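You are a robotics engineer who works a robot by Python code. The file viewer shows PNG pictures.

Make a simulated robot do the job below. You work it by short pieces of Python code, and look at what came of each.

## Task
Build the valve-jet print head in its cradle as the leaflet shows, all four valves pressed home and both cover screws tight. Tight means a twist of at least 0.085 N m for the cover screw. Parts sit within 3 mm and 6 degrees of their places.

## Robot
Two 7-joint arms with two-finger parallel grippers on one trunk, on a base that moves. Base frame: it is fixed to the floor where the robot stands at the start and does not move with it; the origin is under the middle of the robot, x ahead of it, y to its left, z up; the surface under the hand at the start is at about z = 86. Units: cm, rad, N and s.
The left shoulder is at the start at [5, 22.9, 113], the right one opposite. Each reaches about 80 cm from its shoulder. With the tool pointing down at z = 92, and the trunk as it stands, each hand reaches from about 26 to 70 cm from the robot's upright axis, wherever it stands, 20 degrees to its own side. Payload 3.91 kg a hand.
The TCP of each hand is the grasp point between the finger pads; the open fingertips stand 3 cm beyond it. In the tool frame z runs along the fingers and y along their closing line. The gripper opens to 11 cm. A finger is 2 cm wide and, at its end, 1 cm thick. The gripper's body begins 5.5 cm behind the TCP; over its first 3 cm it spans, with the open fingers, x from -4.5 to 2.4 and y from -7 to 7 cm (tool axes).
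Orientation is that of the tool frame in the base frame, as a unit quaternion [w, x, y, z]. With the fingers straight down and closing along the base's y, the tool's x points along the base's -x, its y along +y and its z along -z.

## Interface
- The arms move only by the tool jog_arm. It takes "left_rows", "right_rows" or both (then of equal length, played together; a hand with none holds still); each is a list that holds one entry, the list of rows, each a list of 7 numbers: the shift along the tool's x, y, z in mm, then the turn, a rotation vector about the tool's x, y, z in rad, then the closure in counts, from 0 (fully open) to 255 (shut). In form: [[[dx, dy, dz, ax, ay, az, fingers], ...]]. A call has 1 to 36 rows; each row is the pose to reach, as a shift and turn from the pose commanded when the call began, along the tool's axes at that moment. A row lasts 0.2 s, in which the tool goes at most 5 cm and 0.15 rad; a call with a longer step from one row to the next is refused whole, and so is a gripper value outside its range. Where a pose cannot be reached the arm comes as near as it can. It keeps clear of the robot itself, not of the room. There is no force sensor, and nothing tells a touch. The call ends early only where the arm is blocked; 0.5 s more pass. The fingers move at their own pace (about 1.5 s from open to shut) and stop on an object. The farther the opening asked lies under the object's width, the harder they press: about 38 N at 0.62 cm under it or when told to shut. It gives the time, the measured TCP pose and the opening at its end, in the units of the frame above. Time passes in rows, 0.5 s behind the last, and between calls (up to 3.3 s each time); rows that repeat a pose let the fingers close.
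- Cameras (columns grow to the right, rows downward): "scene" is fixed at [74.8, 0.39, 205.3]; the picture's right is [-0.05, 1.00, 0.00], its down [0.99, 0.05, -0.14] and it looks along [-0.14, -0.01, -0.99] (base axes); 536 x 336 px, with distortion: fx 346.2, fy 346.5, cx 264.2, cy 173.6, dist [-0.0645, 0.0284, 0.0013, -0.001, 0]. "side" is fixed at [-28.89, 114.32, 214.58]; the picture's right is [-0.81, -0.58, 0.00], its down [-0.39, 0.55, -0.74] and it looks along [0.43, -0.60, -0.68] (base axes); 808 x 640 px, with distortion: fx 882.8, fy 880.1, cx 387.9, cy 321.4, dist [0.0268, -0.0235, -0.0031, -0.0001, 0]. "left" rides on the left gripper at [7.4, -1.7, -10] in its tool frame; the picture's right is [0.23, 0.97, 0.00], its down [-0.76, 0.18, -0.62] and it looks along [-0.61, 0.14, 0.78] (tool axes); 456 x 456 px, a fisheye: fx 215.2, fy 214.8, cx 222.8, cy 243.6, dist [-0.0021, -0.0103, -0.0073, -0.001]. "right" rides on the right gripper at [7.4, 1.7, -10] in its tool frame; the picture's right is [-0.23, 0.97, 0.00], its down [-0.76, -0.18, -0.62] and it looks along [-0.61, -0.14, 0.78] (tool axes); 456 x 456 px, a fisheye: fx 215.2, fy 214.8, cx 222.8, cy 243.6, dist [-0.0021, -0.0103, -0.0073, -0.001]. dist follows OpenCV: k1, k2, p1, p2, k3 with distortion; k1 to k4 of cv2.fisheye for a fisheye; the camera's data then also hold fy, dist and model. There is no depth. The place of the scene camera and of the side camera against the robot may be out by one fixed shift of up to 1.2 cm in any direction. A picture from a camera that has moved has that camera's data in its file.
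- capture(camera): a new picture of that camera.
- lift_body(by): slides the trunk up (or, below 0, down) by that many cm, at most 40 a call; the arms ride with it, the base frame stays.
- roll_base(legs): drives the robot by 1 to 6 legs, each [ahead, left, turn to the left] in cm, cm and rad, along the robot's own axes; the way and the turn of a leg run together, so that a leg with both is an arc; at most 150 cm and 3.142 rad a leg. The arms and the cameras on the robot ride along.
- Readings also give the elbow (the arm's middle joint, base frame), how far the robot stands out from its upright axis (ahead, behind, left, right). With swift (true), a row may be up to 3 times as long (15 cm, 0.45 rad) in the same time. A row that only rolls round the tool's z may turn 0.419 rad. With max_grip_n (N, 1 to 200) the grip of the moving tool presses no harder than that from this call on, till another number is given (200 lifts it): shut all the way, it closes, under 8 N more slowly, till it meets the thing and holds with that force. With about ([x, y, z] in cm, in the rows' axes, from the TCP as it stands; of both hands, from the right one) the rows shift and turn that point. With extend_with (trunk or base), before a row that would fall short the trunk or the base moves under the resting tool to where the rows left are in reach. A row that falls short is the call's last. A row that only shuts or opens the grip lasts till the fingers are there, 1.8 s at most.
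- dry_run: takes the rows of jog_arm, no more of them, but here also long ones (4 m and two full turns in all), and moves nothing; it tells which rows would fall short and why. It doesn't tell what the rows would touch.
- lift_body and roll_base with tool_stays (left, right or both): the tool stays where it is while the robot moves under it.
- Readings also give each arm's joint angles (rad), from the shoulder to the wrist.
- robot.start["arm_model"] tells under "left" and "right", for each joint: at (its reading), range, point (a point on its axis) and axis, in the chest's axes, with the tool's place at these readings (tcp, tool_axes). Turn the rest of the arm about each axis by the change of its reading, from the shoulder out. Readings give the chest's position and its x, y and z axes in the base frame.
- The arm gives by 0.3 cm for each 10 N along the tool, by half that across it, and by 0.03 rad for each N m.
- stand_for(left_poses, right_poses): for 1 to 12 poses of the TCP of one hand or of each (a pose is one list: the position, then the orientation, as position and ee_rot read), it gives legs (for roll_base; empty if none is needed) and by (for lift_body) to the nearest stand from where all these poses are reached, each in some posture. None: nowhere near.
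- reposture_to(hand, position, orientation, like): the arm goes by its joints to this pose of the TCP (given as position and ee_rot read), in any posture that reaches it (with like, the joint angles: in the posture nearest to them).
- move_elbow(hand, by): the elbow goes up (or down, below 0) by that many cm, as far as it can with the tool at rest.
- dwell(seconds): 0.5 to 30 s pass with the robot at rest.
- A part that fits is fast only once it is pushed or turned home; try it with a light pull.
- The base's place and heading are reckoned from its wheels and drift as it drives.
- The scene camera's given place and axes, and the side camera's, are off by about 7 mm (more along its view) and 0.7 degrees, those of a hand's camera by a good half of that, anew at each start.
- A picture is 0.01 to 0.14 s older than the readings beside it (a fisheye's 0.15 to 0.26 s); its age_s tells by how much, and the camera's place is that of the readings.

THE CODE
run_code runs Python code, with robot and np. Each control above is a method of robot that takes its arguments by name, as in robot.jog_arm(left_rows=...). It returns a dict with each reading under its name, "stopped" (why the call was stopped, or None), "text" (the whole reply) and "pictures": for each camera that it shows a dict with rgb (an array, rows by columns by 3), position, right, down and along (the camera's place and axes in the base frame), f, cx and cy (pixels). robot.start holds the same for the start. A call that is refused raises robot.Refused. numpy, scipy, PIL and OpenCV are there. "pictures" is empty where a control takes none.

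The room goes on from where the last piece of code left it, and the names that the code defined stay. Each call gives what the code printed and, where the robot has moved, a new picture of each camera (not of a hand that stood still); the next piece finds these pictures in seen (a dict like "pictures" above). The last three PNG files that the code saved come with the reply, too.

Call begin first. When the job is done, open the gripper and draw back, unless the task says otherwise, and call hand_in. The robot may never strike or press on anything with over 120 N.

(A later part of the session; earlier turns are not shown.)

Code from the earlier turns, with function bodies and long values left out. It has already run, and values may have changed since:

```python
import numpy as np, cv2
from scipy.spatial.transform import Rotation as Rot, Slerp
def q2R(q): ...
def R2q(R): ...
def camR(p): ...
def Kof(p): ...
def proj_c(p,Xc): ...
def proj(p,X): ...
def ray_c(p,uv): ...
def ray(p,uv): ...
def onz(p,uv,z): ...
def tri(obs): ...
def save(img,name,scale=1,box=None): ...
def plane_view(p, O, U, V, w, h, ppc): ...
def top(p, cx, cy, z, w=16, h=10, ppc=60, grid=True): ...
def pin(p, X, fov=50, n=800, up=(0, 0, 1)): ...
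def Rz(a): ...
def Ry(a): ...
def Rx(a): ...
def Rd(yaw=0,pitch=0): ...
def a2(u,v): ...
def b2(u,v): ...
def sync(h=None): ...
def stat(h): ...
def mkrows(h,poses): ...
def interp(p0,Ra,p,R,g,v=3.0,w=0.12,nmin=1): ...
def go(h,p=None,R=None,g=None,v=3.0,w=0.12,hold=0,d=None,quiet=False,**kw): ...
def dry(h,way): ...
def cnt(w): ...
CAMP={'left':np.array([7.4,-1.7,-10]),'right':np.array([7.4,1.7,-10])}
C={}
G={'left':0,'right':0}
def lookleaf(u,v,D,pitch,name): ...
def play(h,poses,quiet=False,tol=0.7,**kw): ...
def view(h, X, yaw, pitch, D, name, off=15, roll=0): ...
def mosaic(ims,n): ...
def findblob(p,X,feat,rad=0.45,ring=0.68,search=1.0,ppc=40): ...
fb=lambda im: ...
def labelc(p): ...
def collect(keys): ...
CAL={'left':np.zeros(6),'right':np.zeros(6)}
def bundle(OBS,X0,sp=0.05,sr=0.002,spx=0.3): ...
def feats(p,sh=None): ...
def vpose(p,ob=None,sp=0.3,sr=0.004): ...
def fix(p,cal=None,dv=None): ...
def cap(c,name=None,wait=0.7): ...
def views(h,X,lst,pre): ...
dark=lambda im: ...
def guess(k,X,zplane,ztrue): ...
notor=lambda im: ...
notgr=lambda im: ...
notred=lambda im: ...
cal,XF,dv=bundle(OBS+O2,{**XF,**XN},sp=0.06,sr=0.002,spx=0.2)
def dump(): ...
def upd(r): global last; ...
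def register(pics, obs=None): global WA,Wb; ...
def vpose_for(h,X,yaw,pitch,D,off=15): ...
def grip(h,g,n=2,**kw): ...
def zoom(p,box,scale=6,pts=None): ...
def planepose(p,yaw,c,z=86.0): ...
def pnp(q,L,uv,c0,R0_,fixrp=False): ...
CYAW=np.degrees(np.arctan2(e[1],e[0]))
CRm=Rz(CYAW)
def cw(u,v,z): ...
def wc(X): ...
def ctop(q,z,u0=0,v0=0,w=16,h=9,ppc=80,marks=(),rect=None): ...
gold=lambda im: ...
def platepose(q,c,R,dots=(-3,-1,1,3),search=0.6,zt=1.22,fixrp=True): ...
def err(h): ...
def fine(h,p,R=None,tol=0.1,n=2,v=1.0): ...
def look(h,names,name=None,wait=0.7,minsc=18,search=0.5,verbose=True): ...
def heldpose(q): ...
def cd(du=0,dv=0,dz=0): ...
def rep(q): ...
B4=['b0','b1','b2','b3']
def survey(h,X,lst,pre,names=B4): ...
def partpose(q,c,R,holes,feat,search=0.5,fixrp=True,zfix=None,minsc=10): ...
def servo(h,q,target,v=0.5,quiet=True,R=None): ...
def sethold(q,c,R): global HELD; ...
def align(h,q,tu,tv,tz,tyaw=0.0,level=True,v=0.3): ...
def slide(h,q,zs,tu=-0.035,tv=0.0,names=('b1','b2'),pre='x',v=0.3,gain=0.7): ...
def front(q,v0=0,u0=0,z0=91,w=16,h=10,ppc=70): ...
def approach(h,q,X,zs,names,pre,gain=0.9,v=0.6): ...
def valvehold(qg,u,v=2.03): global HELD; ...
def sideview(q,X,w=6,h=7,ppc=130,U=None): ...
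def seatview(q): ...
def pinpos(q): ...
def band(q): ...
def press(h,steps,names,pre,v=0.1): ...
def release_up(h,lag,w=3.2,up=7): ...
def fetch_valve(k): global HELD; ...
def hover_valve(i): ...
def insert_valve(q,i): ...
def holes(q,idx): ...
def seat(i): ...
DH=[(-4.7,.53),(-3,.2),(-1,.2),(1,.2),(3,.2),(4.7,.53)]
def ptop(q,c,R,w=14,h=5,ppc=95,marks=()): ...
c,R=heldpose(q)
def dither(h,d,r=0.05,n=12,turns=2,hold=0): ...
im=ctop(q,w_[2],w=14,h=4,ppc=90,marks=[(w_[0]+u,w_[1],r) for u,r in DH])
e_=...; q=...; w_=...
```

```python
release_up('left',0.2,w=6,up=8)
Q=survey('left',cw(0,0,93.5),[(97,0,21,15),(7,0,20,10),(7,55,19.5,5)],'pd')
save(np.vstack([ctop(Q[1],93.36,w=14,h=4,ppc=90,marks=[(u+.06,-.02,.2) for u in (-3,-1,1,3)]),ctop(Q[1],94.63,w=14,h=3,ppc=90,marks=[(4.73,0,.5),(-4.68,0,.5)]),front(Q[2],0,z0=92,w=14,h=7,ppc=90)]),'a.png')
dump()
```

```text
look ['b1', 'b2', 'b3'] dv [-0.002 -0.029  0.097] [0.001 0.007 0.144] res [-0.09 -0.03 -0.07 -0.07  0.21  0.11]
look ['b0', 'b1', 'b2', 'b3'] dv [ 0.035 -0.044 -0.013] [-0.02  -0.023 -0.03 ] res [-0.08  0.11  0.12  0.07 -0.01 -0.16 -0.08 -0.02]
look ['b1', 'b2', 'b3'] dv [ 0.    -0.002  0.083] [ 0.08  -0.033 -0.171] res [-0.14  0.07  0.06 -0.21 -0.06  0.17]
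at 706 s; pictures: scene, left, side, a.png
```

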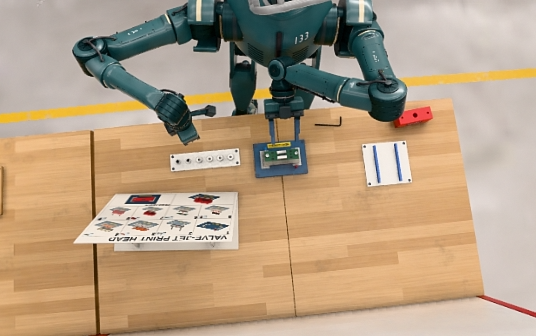

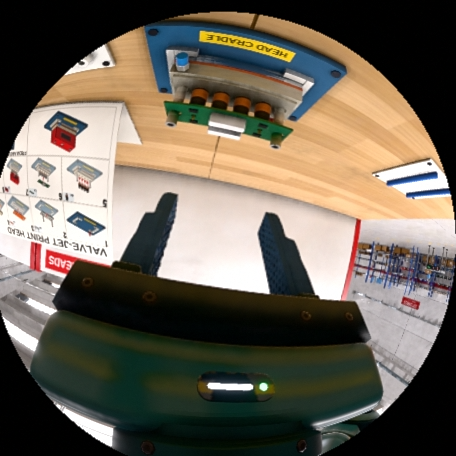

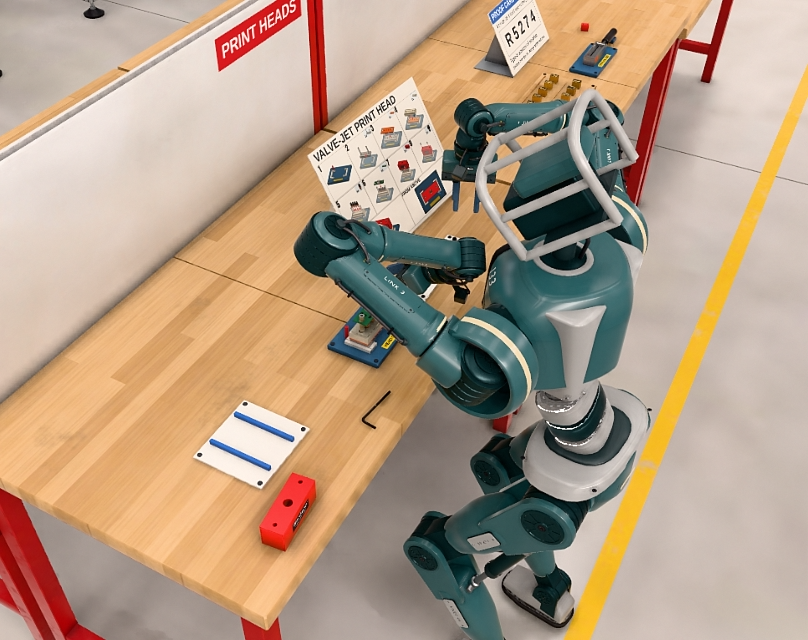

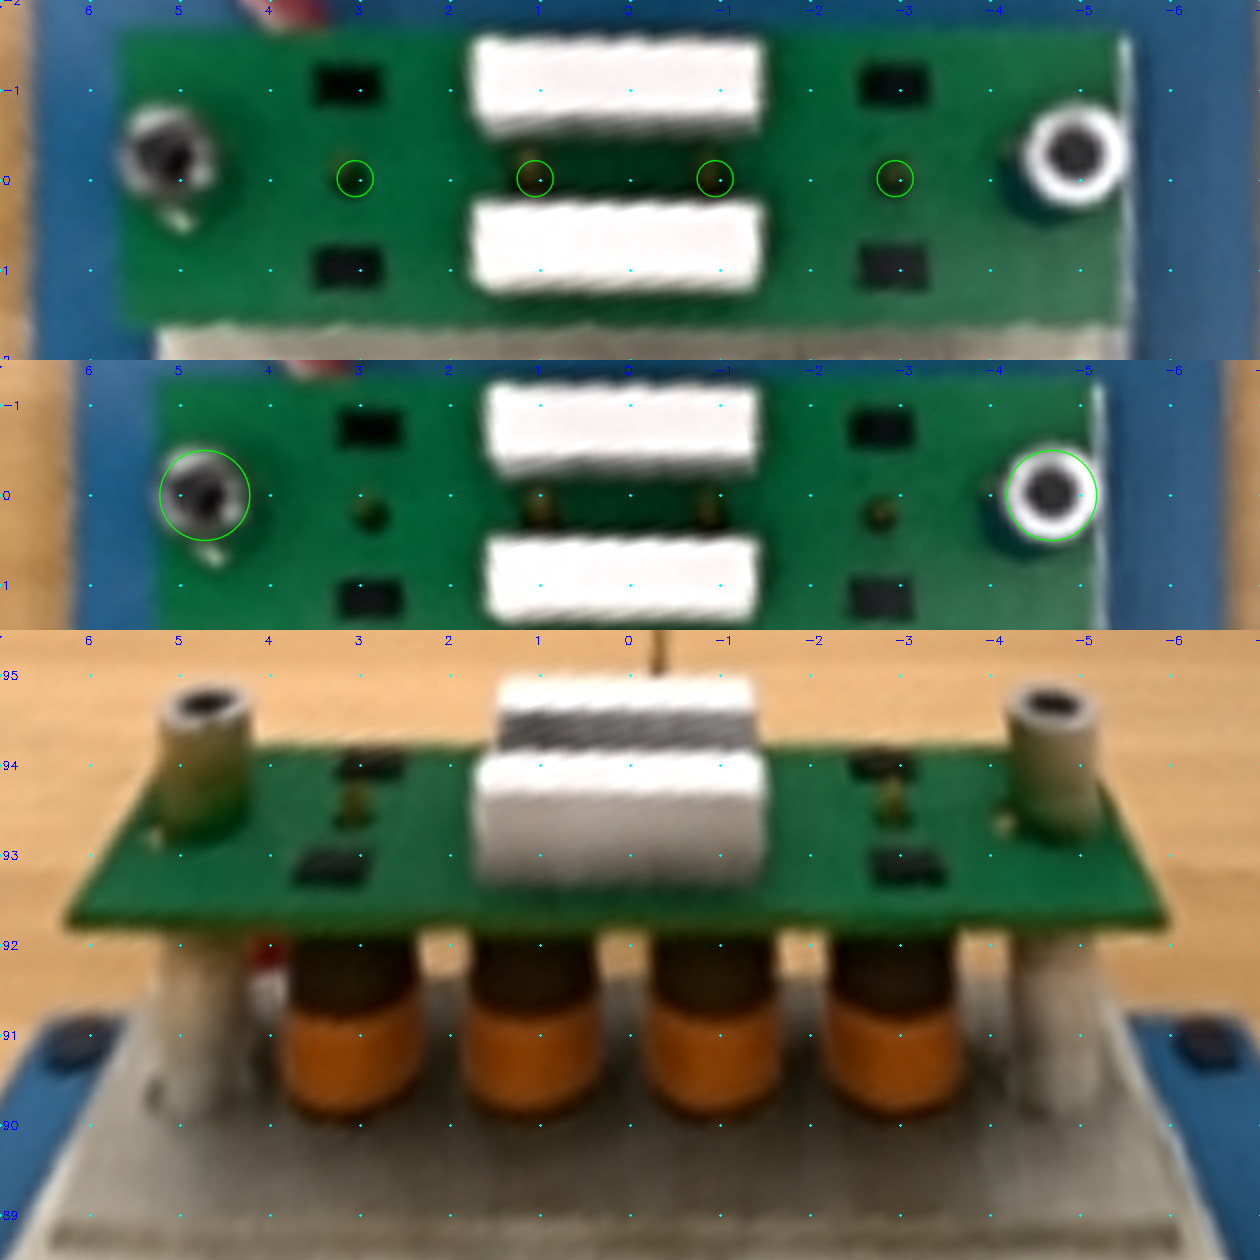

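```python
go('left',[48,12,107],Rd(30,10),g=cnt(7),quiet=True)
go('left',[44,35,106],Rd(103.7,0),quiet=True)
VC=XF['c2'].copy()
go('left',[VC[0],VC[1],101],quiet=True)
go('left',[VC[0],VC[1],96],v=1.0)
q=look('left',['s2','s3'],'c0')
CH=[(-4.7,.36),(0,.8),(4.7,.36)]
c,R=partpose(q,VC,Rz(103.7),CH,notred,search=0.5)
print('tcp',q['Tp'])
save(ptop(q,c,R,h=6,marks=CH),'a.png')
```

```text
left t 714.0 meas [35.413 51.926 95.96 ] err [-0.135 -0.066 -0.04 ] rot err deg [-0.039  0.322 -0.099] gap 7.05 stop None
look ['s3'] dv [0.003 0.063 0.016] [ 0.016 -0.005  0.017] res [-0.01  0.03]
  hole -4.7 score 130 [-4.75   0.018  0.   ]
  hole 0 score 133 [0.024 0.029 0.   ]
  hole 4.7 score 118 [4.792 0.03  0.   ]
pnp c [35.566 51.901 91.023] euler zyx [103.777   0.      0.   ] rms px 0.021847546276192748
tcp [35.427 51.988 96.016]
at 715 s; pictures: scene, left, side, a.png
```

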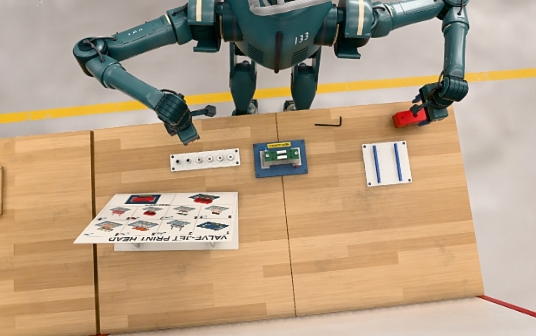

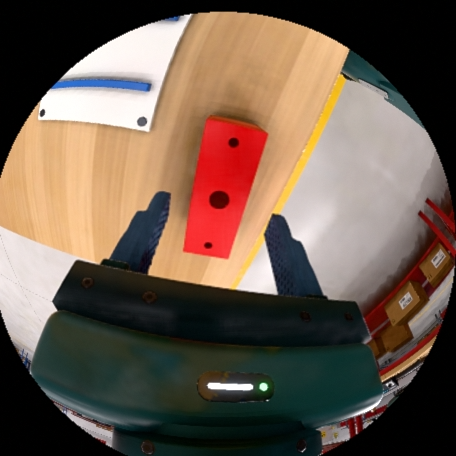

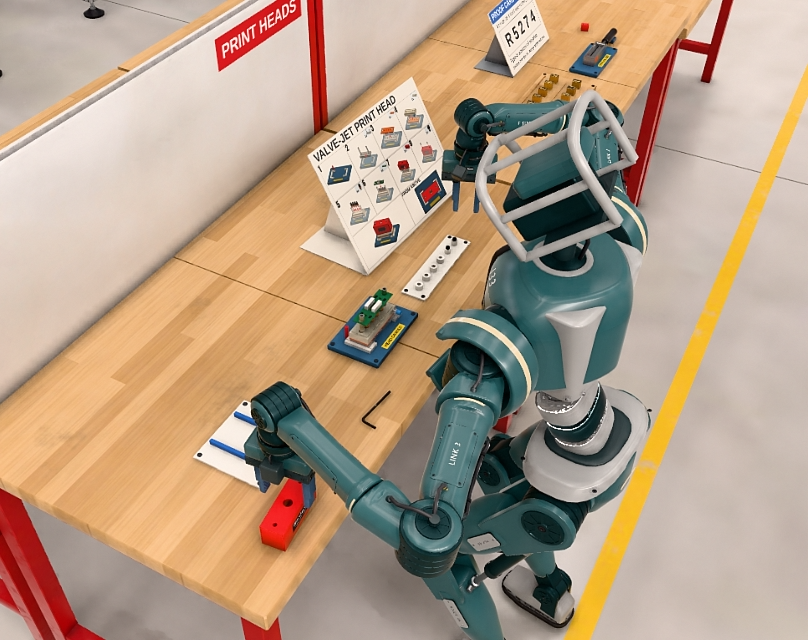

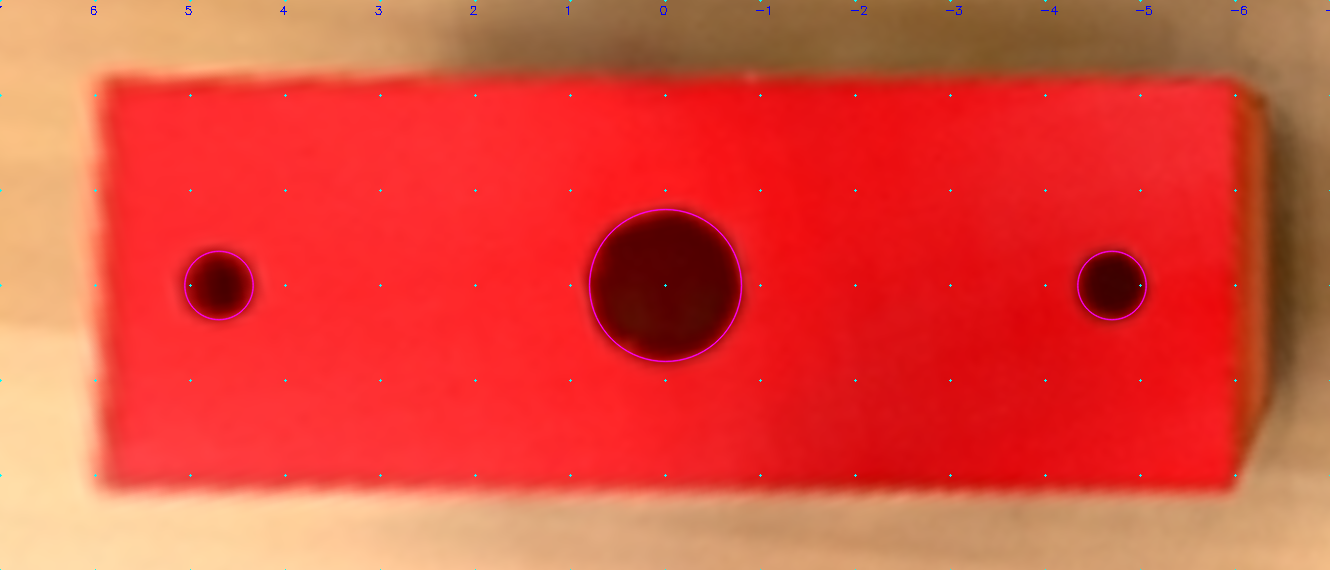

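```python
go('left',d=np.array([c[0],c[1],c[2]+1.2])-q['Tp'],R=Rd(103.75,0),v=0.8,quiet=True)
q=look('left',[],'c1'); c,R=partpose(q,c,Rz(103.75),CH,notred); print(q['Tp'])
go('left',d=np.array([c[0],c[1],c[2]+0.6])-q['Tp'],v=0.4,quiet=True)
grip('left',255,max_grip_n=25,quiet=True); upd(robot.dwell(seconds=1)); stat('left')
q=look('left',[],'c2'); c,R=partpose(q,q['Tp']+[0,0,-0.6],Rz(103.75),CH,notred); print(q['Tp']); sethold(q,c,R)
print(np.degrees(Rot.from_matrix(q['TR']@Rd(103.75).T).as_rotvec()))
go('left',d=[0,0,3],v=0.6,quiet=True)
q=look('left',[],'c3'); c,R=heldpose(q); partpose(q,c,R,CH,notred)
save(ptop(q,c,R,h=6,marks=CH),'a.png')
```

```text
hole -4.7 score 115 [-4.63   0.149  0.   ]
  hole 0 score 120 [0.066 0.153 0.   ]
  hole 4.7 score 127 [4.757 0.147 0.   ]
pnp c [35.401 51.938 91.008] euler zyx [103.747   0.      0.   ] rms px 0.02588801408324121
[35.373 51.946 92.23 ]
left t 720.1 meas [35.633 51.795 91.55 ] err [-0.083 -0.101 -0.035] rot err deg [-0.039  0.322 -0.149] gap 4.37 stop None
  hole -4.7 score 113 [-4.73  -0.039  0.   ]
  hole 0 score 98 [-0.062 -0.046  0.   ]
  hole 4.7 score 87 [ 4.555 -0.055  0.   ]
pnp c [35.661 51.809 90.833] euler zyx [103.658   0.      0.   ] rms px 0.10522974389429247
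[35.633 51.795 91.55 ]
held [-0.006 -0.034  0.717] [-0.322  0.039  0.058]
[-0.039  0.322 -0.149]
  hole -4.7 score 37 [-4.645  0.036  0.   ]
  hole 0 score 7 [ 0.482 -0.134 -0.   ]
  hole 4.7 score 98 [ 4.684  0.    -0.   ]
pnp c [35.543 52.118 93.72 ] euler zyx [103.438   0.      0.   ] rms px 9.425481766355492e-09
at 723 s; pictures: scene, left, side, a.png
```

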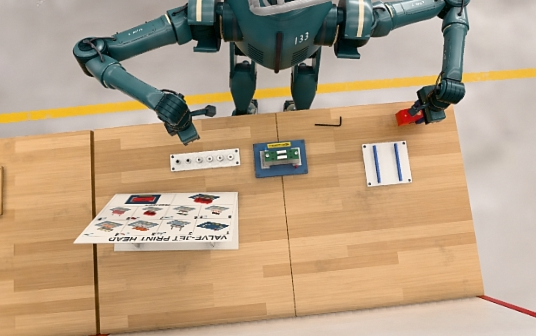

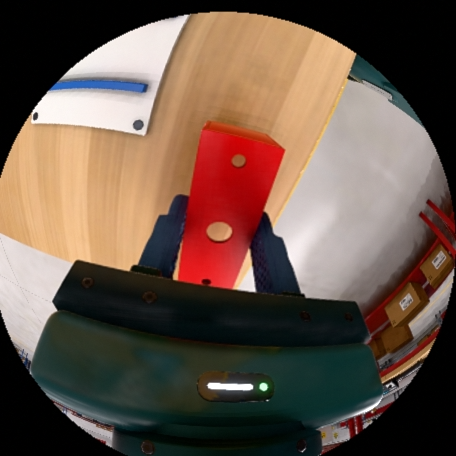

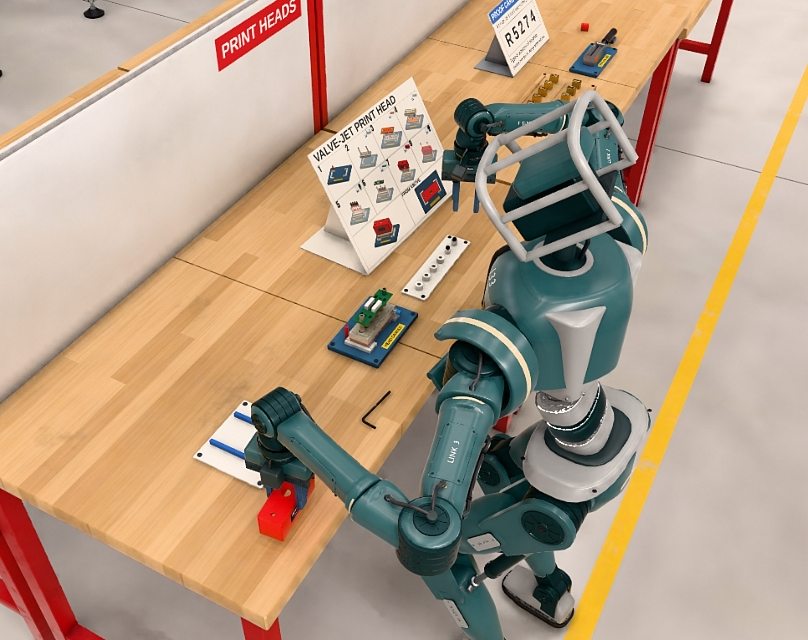

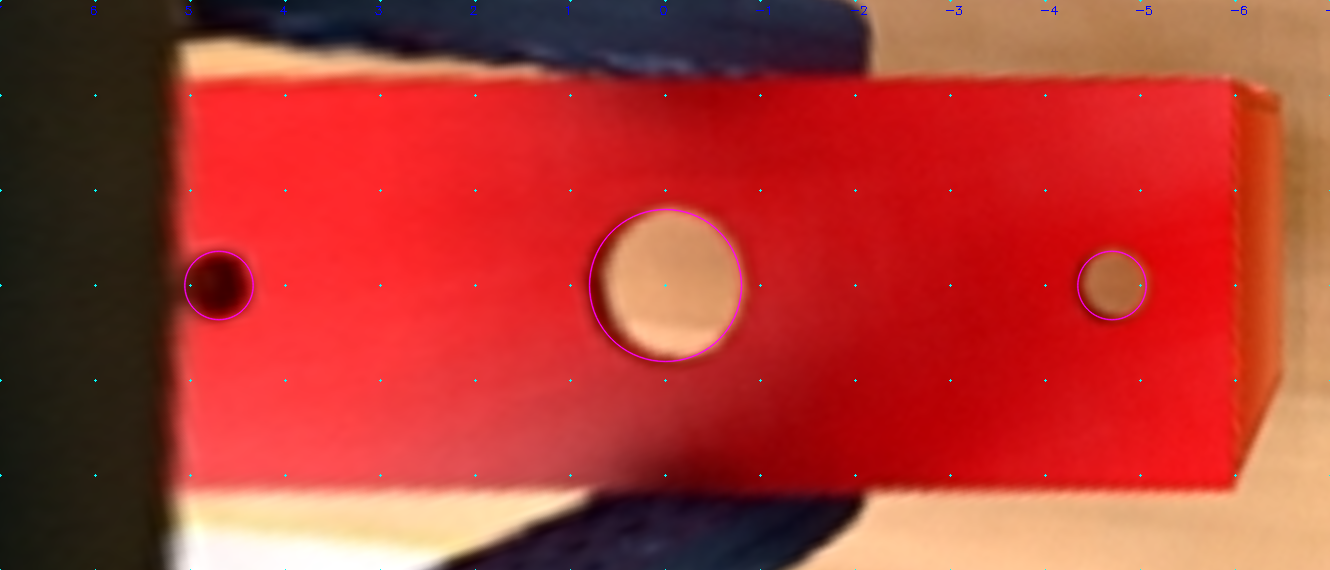

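```python
go('left',d=[0,0,10],v=2,quiet=True)
go('left',[46,30,105],Rd(CYAW,0),v=2.5,quiet=True)
go('left',cw(0.07,0,104),v=2.5,quiet=True)
go('left',cw(0.07,0,102),v=0.6,quiet=True)
q=look('left',['b1','b2'],'c4'); w_,e_=rep(q)
if abs(e_[0])>0.3: go('left',R=Rz(-e_[0]*0.7)@C['left'][1],quiet=True); q=look('left',['b1','b2'],'c4'); w_,e_=rep(q)
q=slide('left',q,[100.0,99.2,98.5],tu=0.08,tv=-0.04,pre='cs',gain=0.65)
w_=wc(heldpose(q)[0])
save(np.vstack([ctop(q,w_[2],w=16,h=6,ppc=80,marks=[(w_[0]+u,w_[1],r) for u,r in CH]),ctop(q,w_[2]-4.85,w=16,h=6,ppc=80,rect=(6,2.2))]),'a.png')
```

```text
look ['b1', 'b2'] dv [ 0.073 -0.053 -0.005] [-0.021 -0.033 -0.026] res [-0.   -0.1  -0.04  0.06]
held part in cradle frame [  0.077   0.065 101.178] [-0.105 -0.098 -0.362]
held part in cradle frame [  0.136   0.02  100.133] [-0.087  0.043 -0.377]
   err [-0.259  0.079  0.098] [ 0.     0.    -0.137]
held part in cradle frame [ 0.097  0.036 99.158] [-0.091 -0.135 -0.362]
   err [-0.252  0.01   0.022] [ 0.162  0.01  -0.137]
held part in cradle frame [ 0.114 -0.02  98.465] [-0.146 -0.105 -0.314]
   err [-0.133  0.125 -0.04 ] [ 0.162  0.01  -0.137]
at 736 s; pictures: scene, left, side, a.png
```

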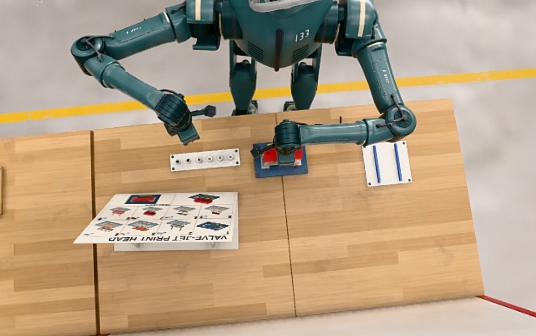

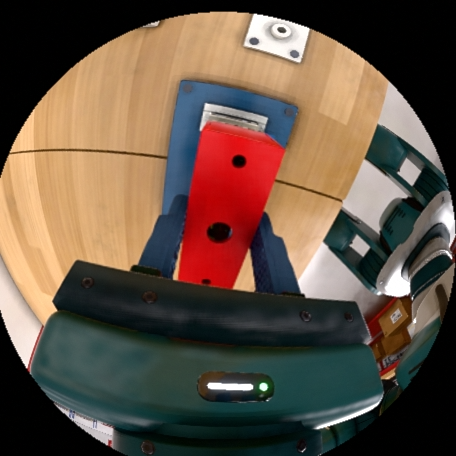

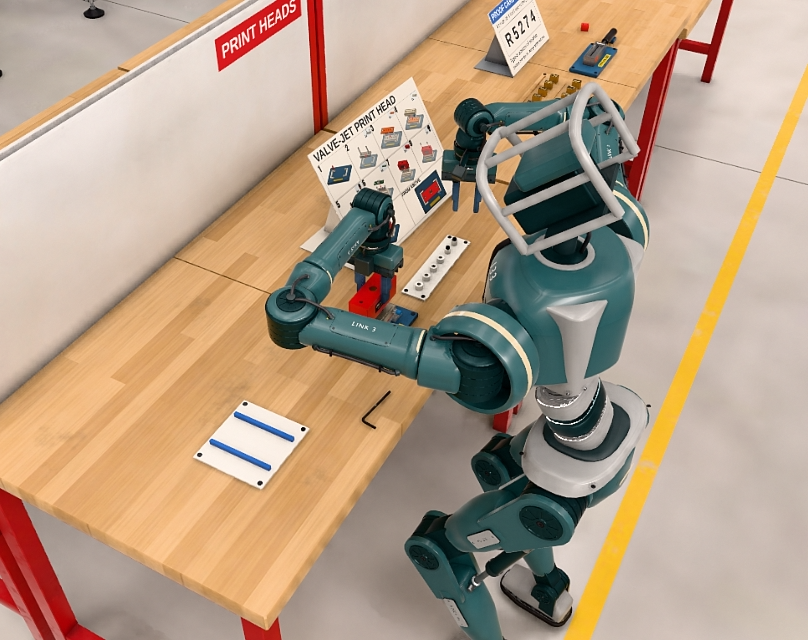

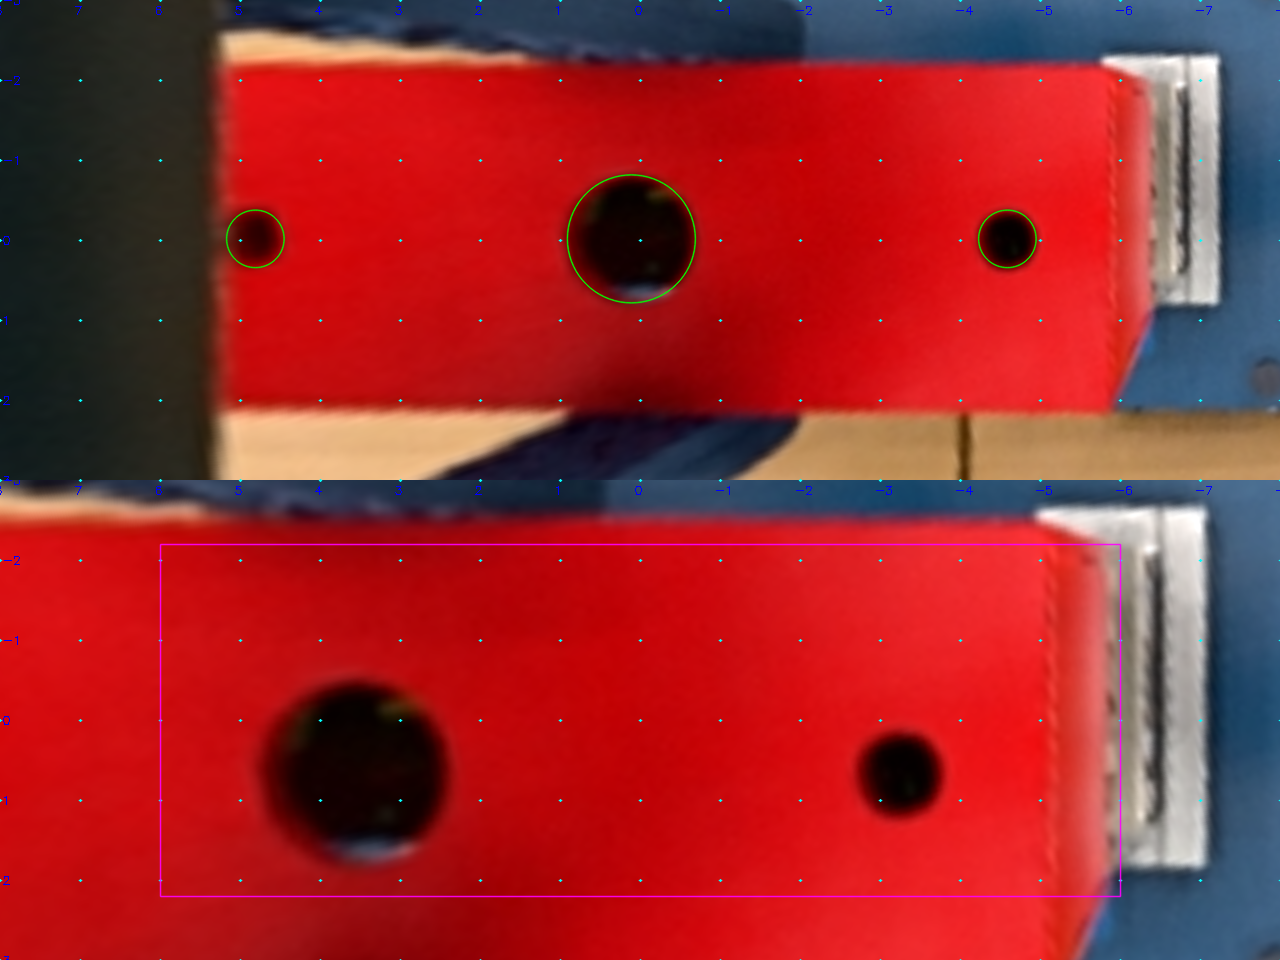

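```python
w_=wc(heldpose(q)[0])
dither('left',cd(0.6*(0.05-w_[0]),0.6*(-0.04-w_[1]),97.8-w_[2]),r=0.04,n=12)
q=look('left',['b1','b2'],'ct'); w_,e_=rep(q); stat('left')
if w_[2]<97.95:
    q=slide('left',q,[96.6,95.55],tu=0.05,tv=-0.04,pre='cu',gain=0.55)
    w_=wc(heldpose(q)[0])
save(np.vstack([ctop(q,w_[2],w=16,h=6,ppc=80,marks=[(w_[0]+u,w_[1],r) for u,r in CH]),ctop(q,w_[2]-4.85,w=16,h=6,ppc=80,rect=(6,2.2))]),'a.png')
```

```text
look ['b1', 'b2'] dv [ 0.09  -0.131 -0.034] [-0.033 -0.033 -0.034] res [ 0.03 -0.12 -0.07  0.04]
held part in cradle frame [ 0.083 -0.134 97.769] [-0.114 -0.086 -0.361]
left t 739.6 meas [51.816  6.202 98.52 ] err [-0.169  0.211 -0.046] rot err deg [ 0.162  0.01  -0.137] gap 4.37 stop None
held part in cradle frame [ 0.126  0.032 96.622] [-0.108  0.018 -0.319]
   err [-0.18   0.116  0.014] [ 0.     0.    -0.137]
held part in cradle frame [ 0.019  0.013 95.488] [-0.133  0.009 -0.313]
   err [-0.165 -0.038 -0.105] [ 0.     0.    -0.137]
at 743 s; pictures: scene, left, side, a.png
```

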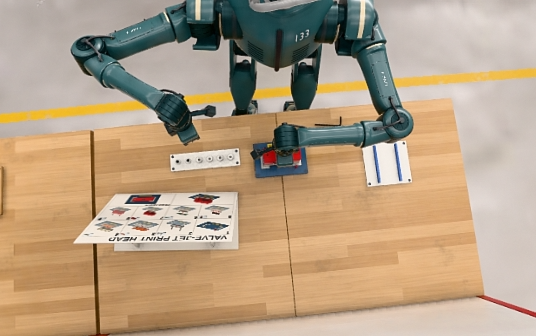

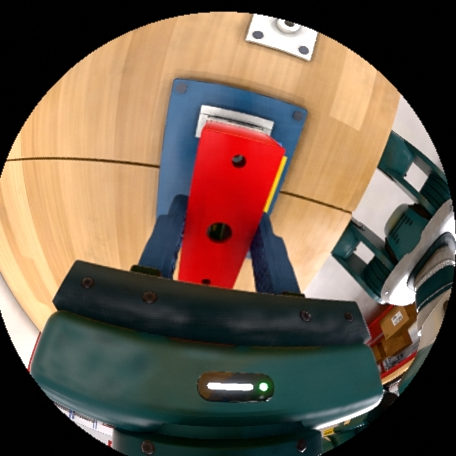

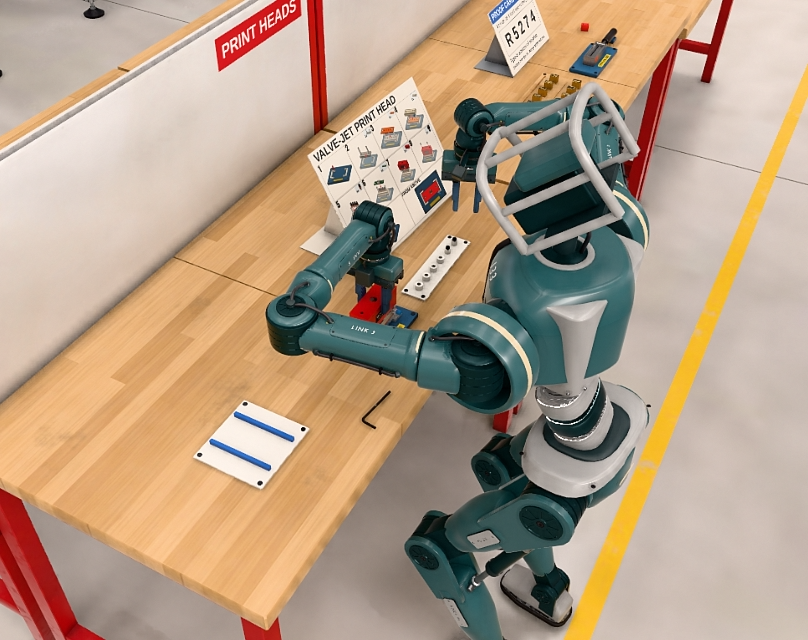

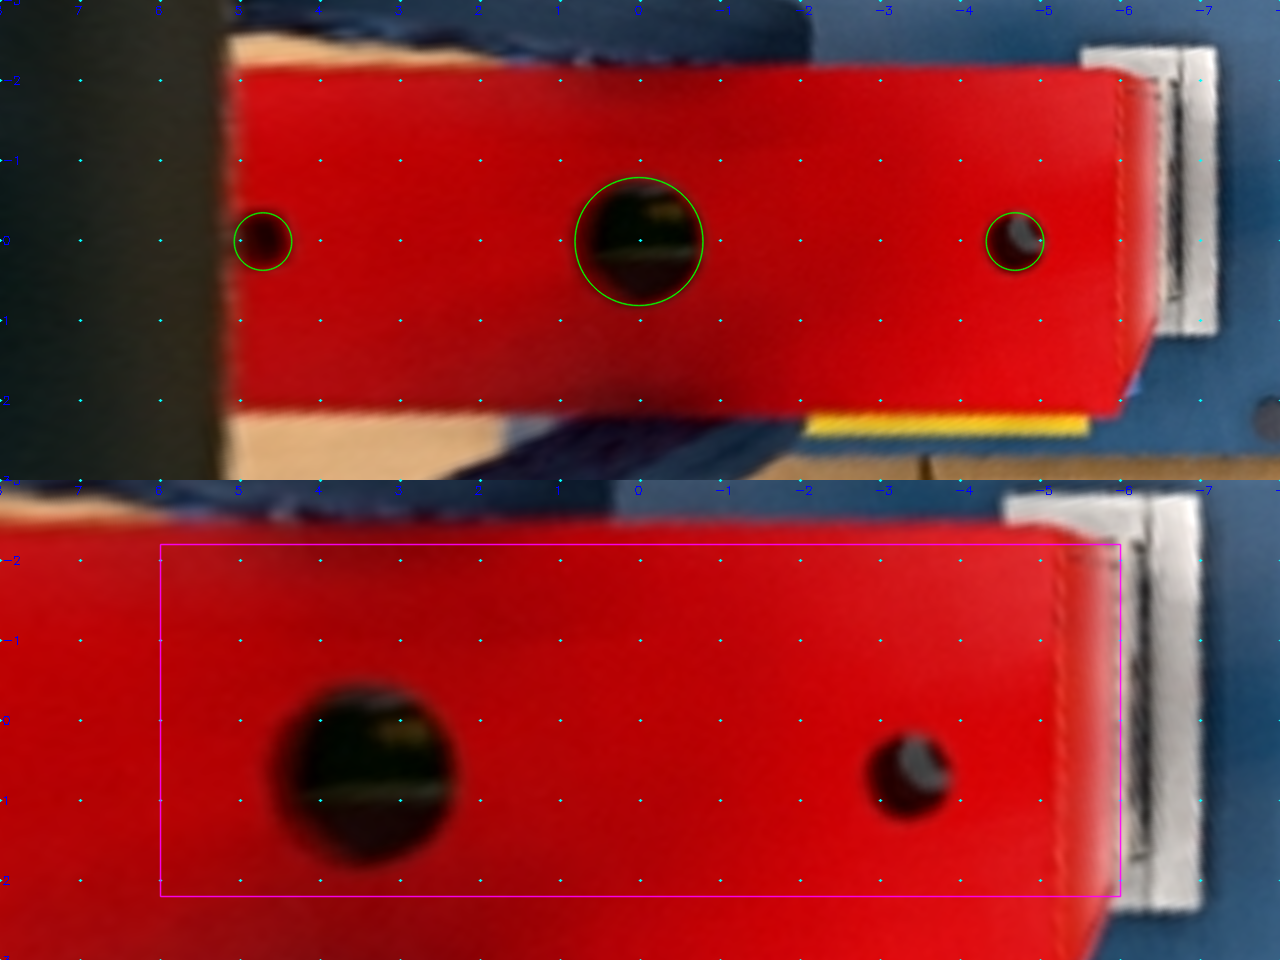

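```python
dither('left',cd(0.5*(0.05-w_[0]),0.5*(-0.03-w_[1]),95.0-w_[2]),r=0.05,n=16)
q=look('left',['b1','b2'],'cv_'); w_,e_=rep(q); print('lag',q['Tp'][2]-C['left'][0][2])
for i in range(3):
    go('left',d=[0,0,-0.15],v=0.1,quiet=True); q=look('left',['b1','b2'],'cx%d'%i,verbose=False); w_,e_=rep(q); print('lag',q['Tp'][2]-C['left'][0][2])
save(np.vstack([ctop(q,w_[2],w=16,h=6,ppc=80,marks=[(w_[0]+u,w_[1],r) for u,r in CH]),ctop(q,w_[2]-4.85,w=16,h=6,ppc=80,rect=(6,2.2))]),'a.png')
```

```text
look ['b1', 'b2'] dv [-0.057  0.067 -0.026] [ 0.022  0.014 -0.042] res [ 0.03 -0.02 -0.04  0.06]
held part in cradle frame [ 0.089 -0.137 95.007] [-0.122  0.015 -0.31 ]
lag -0.11228139895179368
held part in cradle frame [-0.007 -0.115 94.986] [-0.131 -0.074 -0.253]
lag 0.016736523432797412
held part in cradle frame [ 0.029 -0.068 94.989] [-0.09   0.008 -0.328]
lag 0.16960969325030817
held part in cradle frame [ 0.027 -0.057 94.986] [-0.085  0.023 -0.331]
lag 0.3171642275538744
at 751 s; pictures: scene, left, side, a.png
```

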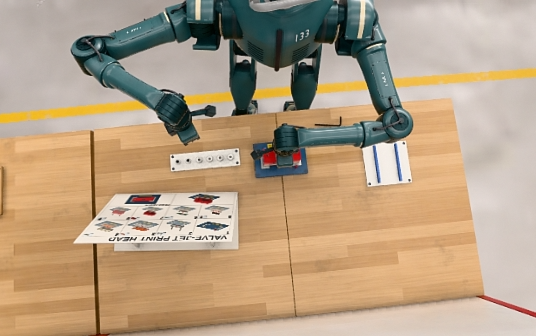

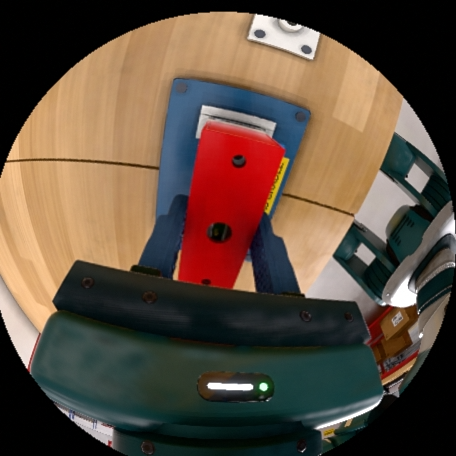

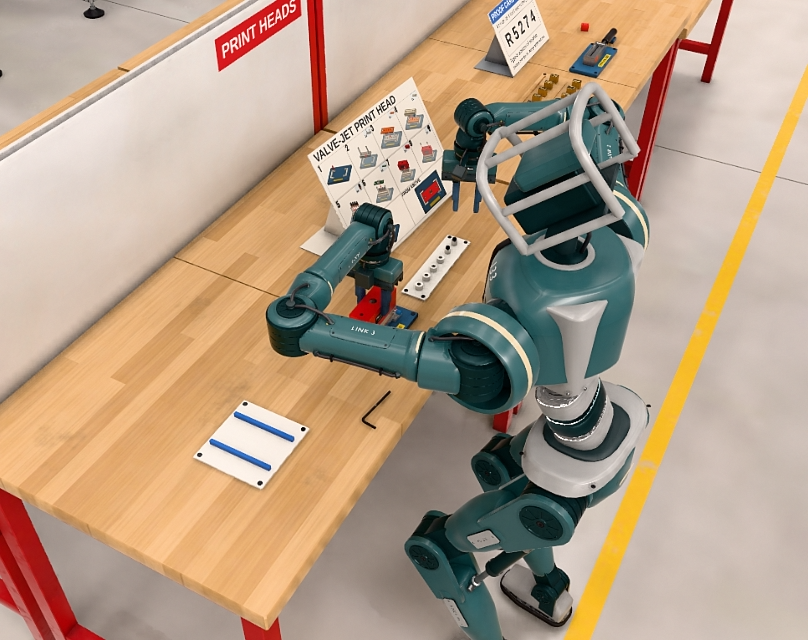

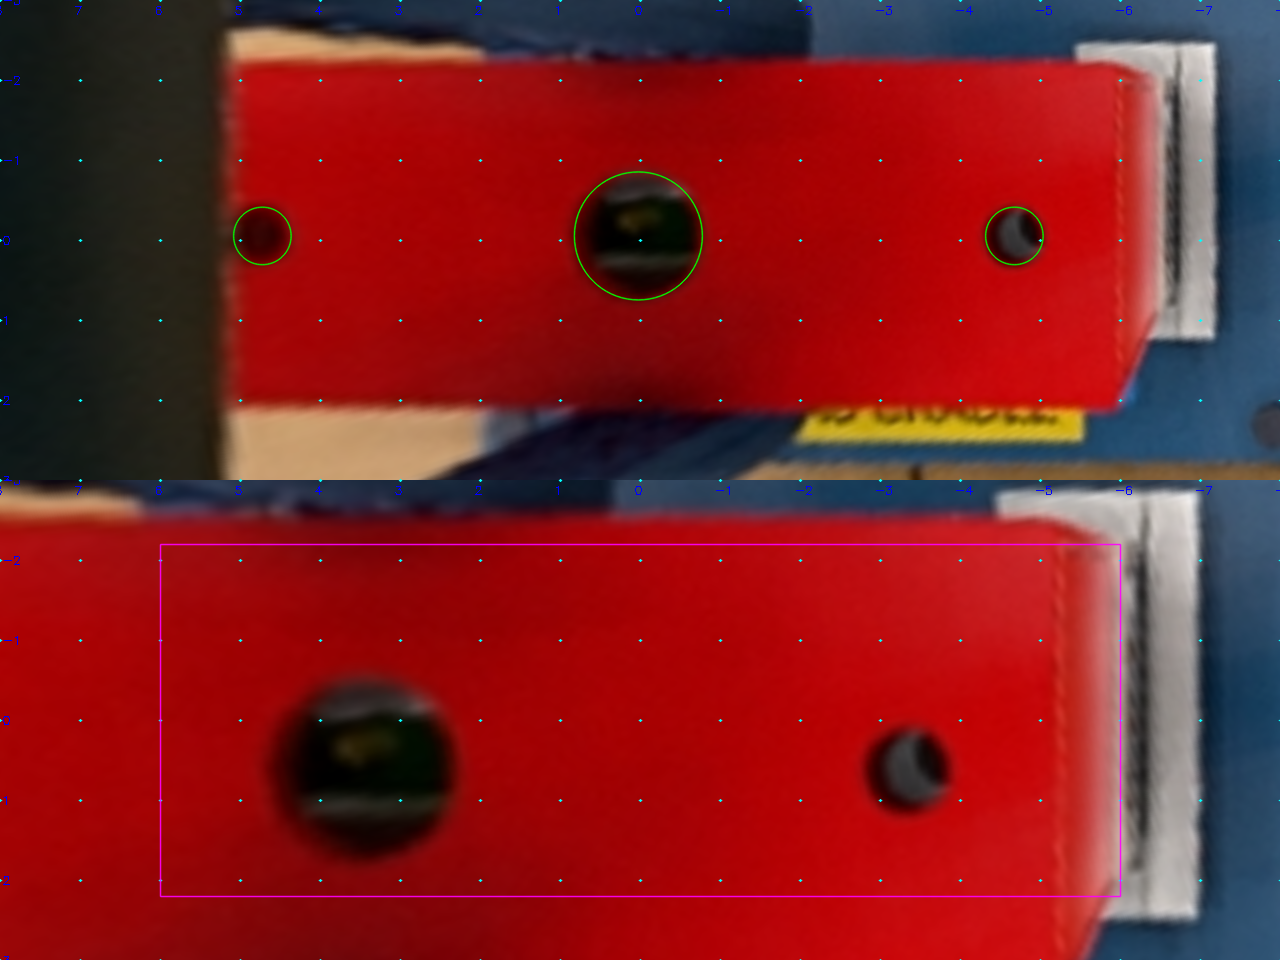

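```python
release_up('left',0.35,w=7,up=8)
Q=[]
for i,u in enumerate((-4.67,4.74)):
    R=Rd(CYAW,0); p=cw(u,0,110.5)-R@(CAMP['left']+CAL['left'][:3]); go('left',p,R,quiet=True); Q.append(look('left',B4,'pc%d'%i))
Q+=survey('left',cw(0,0,94),[(7,0,20,10),(7,55,20,5)],'pcv')
save(np.vstack([np.hstack([ctop(Q[1],95.0,4.74,0,w=3.5,h=3,ppc=180,marks=[(4.74,0,.36)]),ctop(Q[0],95.0,-4.67,0,w=3.5,h=3,ppc=180,marks=[(-4.67,0,.36)])]),front(Q[3],2.2,z0=91.5,w=14,h=9,ppc=90)]),'a.png')
for q in Q[:3]:
    c,R=partpose(q,cw(0.03,-0.05,95),CRm,CH,notred); print(wc(c))
```

```text
look ['b1', 'b2', 'b3'] dv [-0.064  0.037 -0.041] [ 0.053  0.032 -0.015] res [ 0.11 -0.06 -0.16  0.04  0.06  0.07]
look ['b0', 'b3'] dv [ 0.09   0.093 -0.041] [ 0.038 -0.024 -0.048] res [ 0.05 -0.09 -0.13  0.11]
look ['b1', 'b2', 'b3'] dv [-0.028  0.017  0.063] [-0.016  0.005 -0.039] res [-0.    0.17  0.04 -0.22 -0.04  0.04]
code11:12: RuntimeWarning: invalid value encountered in scalar divide
  dj=(f[i,j-1]-f[i,j+1])/(2*(f[i,j-1]-2*f[i,j]+f[i,j+1])); di=(f[i-1,j]-f[i+1,j])/(2*(f[i-1,j]-2*f[i,j]+f[i+1,j]))
look ['b2', 'b3'] dv [-0.01   0.093 -0.01 ] [ 0.137  0.017 -0.108] res [ 0.02 -0.18 -0.07  0.16]
  hole -4.7 score 17 [-4.477 -0.194  0.   ]
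  hole 0 score 132 [-0.003 -0.008  0.   ]
  hole 4.7 score 98 [4.758 0.015 0.   ]
pnp c [51.906  6.214 94.672] euler zyx [98.777  0.     0.   ] rms px 0.6977899602871233
[ 0.217 -0.118 94.672]
  hole -4.7 score 0 [-4.589 -0.07   0.   ]
  hole 0 score 159 [0.03  0.026 0.   ]
  hole 4.7 score 13 [4.974 0.267 0.   ]
pnp c [51.791  6.276 95.774] euler zyx [100.182   0.      0.   ] rms px 1.3415954452574728e-07
[ 0.294 -0.012 95.774]
  hole -4.7 score 99 [-4.669  0.04   0.   ]
  hole 0 score 135 [0.074 0.04  0.   ]
  hole 4.7 score 115 [4.788 0.019 0.   ]
pnp c [51.8    6.072 95.114] euler zyx [97.262  0.     0.   ] rms px 0.06749910630001373
[ 0.09   0.005 95.114]
at 766 s; pictures: scene, left, side, a.png
```

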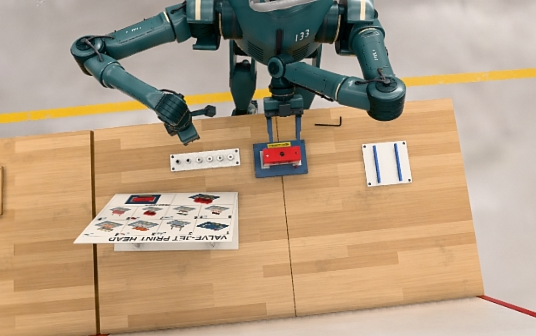

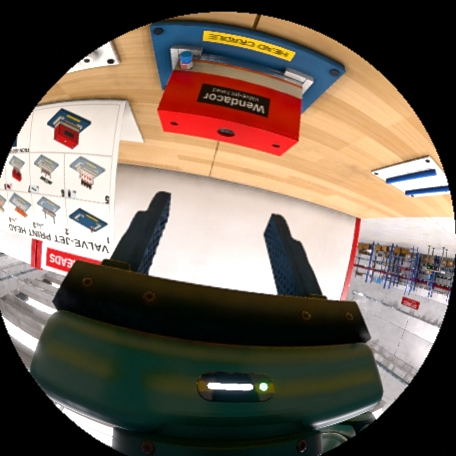

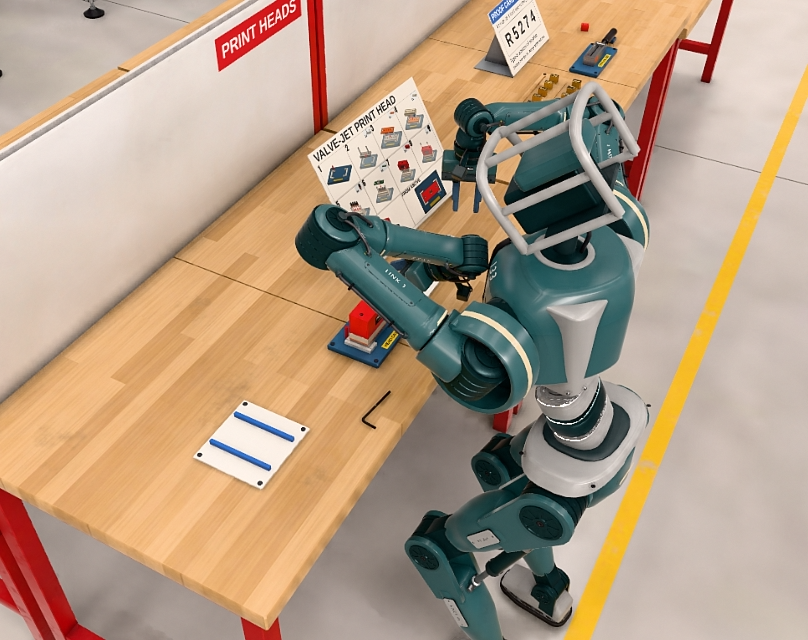

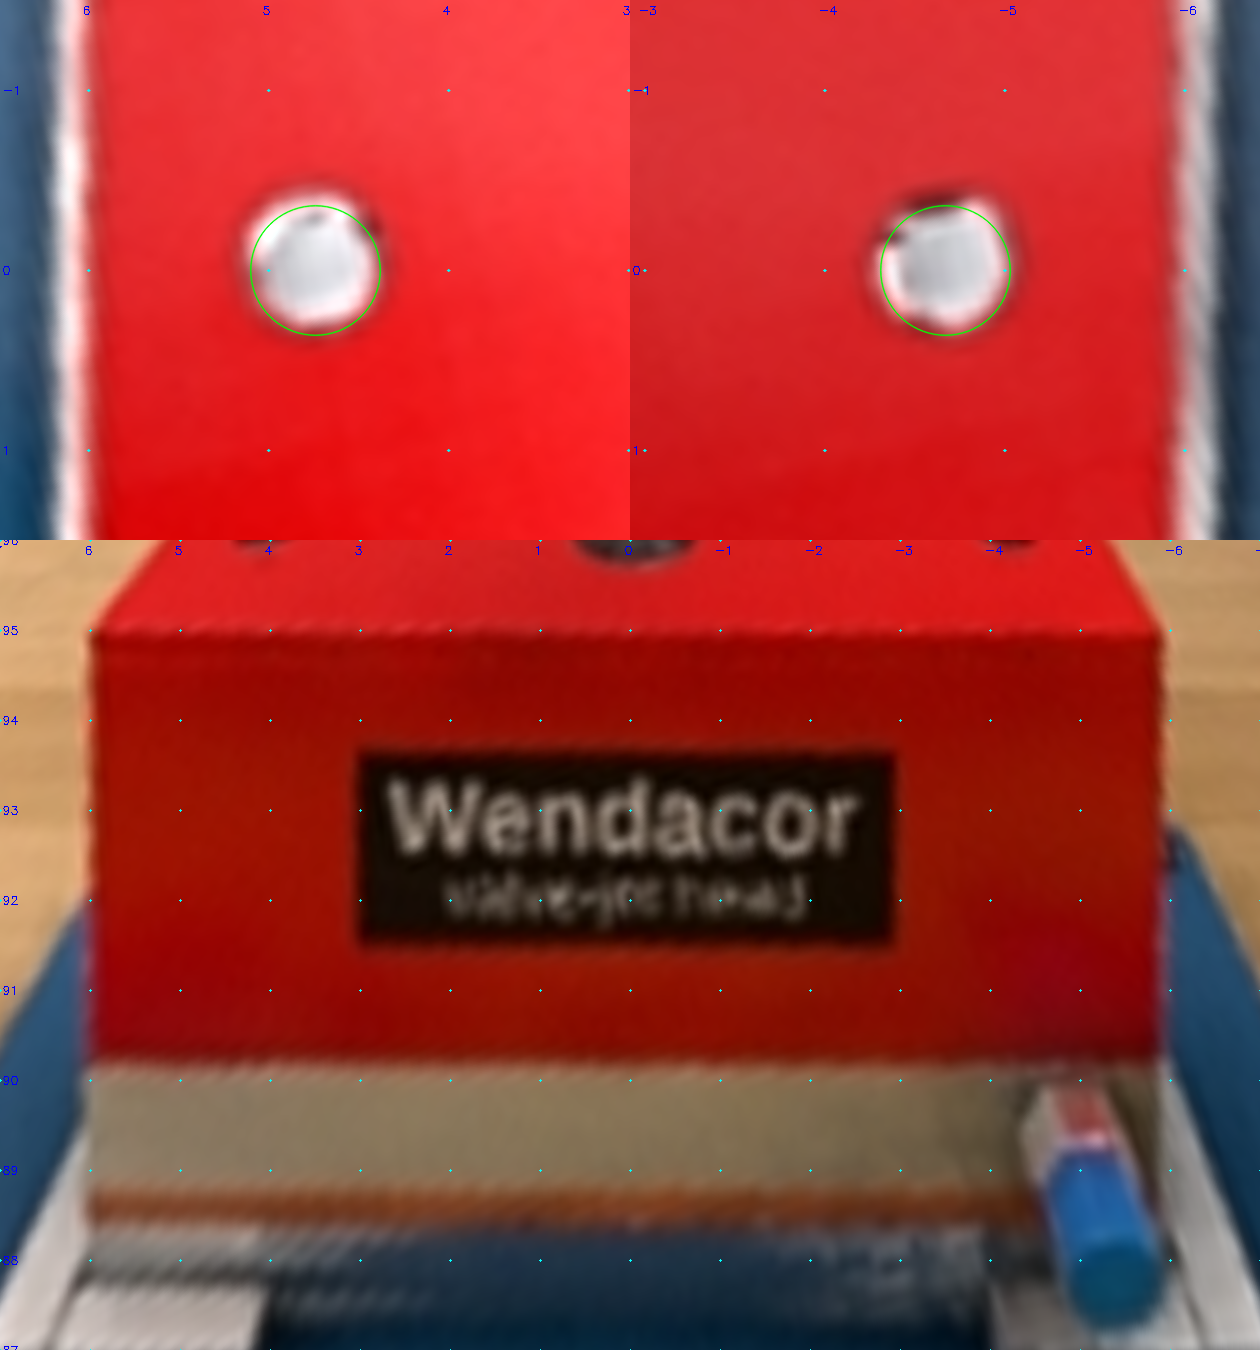

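```python
dump()
go('left',[50,12,108],Rd(30,10),quiet=True)
go('left',[52,36,108],Rd(98,-20),quiet=True)
SU=[-31.4,-35.0]
go('right',[52,-26,102],Rd(7,0),g=0,quiet=True)
R=Rd(CYAW-90,0); p=cw(-33.2,2.03,101.2)-R@(CAMP['right']+CAL['right'][:3]); print(p)
go('right',p,R,v=1.5,quiet=True); qa=look('right',['r1','r2'],'sc0')
p,R=vpose_for('right',cw(-33.2,2.03,88),7.4,50,15,0); print(p,p+R@CAMP['right'])
go('right',p+[0,0,3],R,v=1.5,quiet=True); go('right',p,v=1,quiet=True); qb=look('right',['r1','r2'],'sc1')
save(np.vstack([ctop(qa,88.3,-33.2,2.03,w=7,h=2.4,ppc=180,marks=[(u,2.03,.425) for u in SU]),front(qb,2.03,-33.2,87.8,w=7,h=4,ppc=180)]),'a.png')
print(qb['position'],wc(qb['position']))
```

```text
[ 61.193 -27.753  91.991]
look ['r1', 'r2'] dv [0.03  0.085 0.061] [ 0.011 -0.022 -0.119] res [-0.25  0.2   0.26 -0.18]
[ 55.127 -28.024  96.871] [ 42.594 -27.937  97.63 ]
look ['r1', 'r2'] dv [-0.006 -0.087  0.025] [-0.027  0.001  0.004] res [-0.    0.01 -0.02 -0.  ]
[ 43.461 -28.223  97.549] [-32.849  12.683  97.549]
at 780 s; pictures: scene, right, left, side, a.png
```

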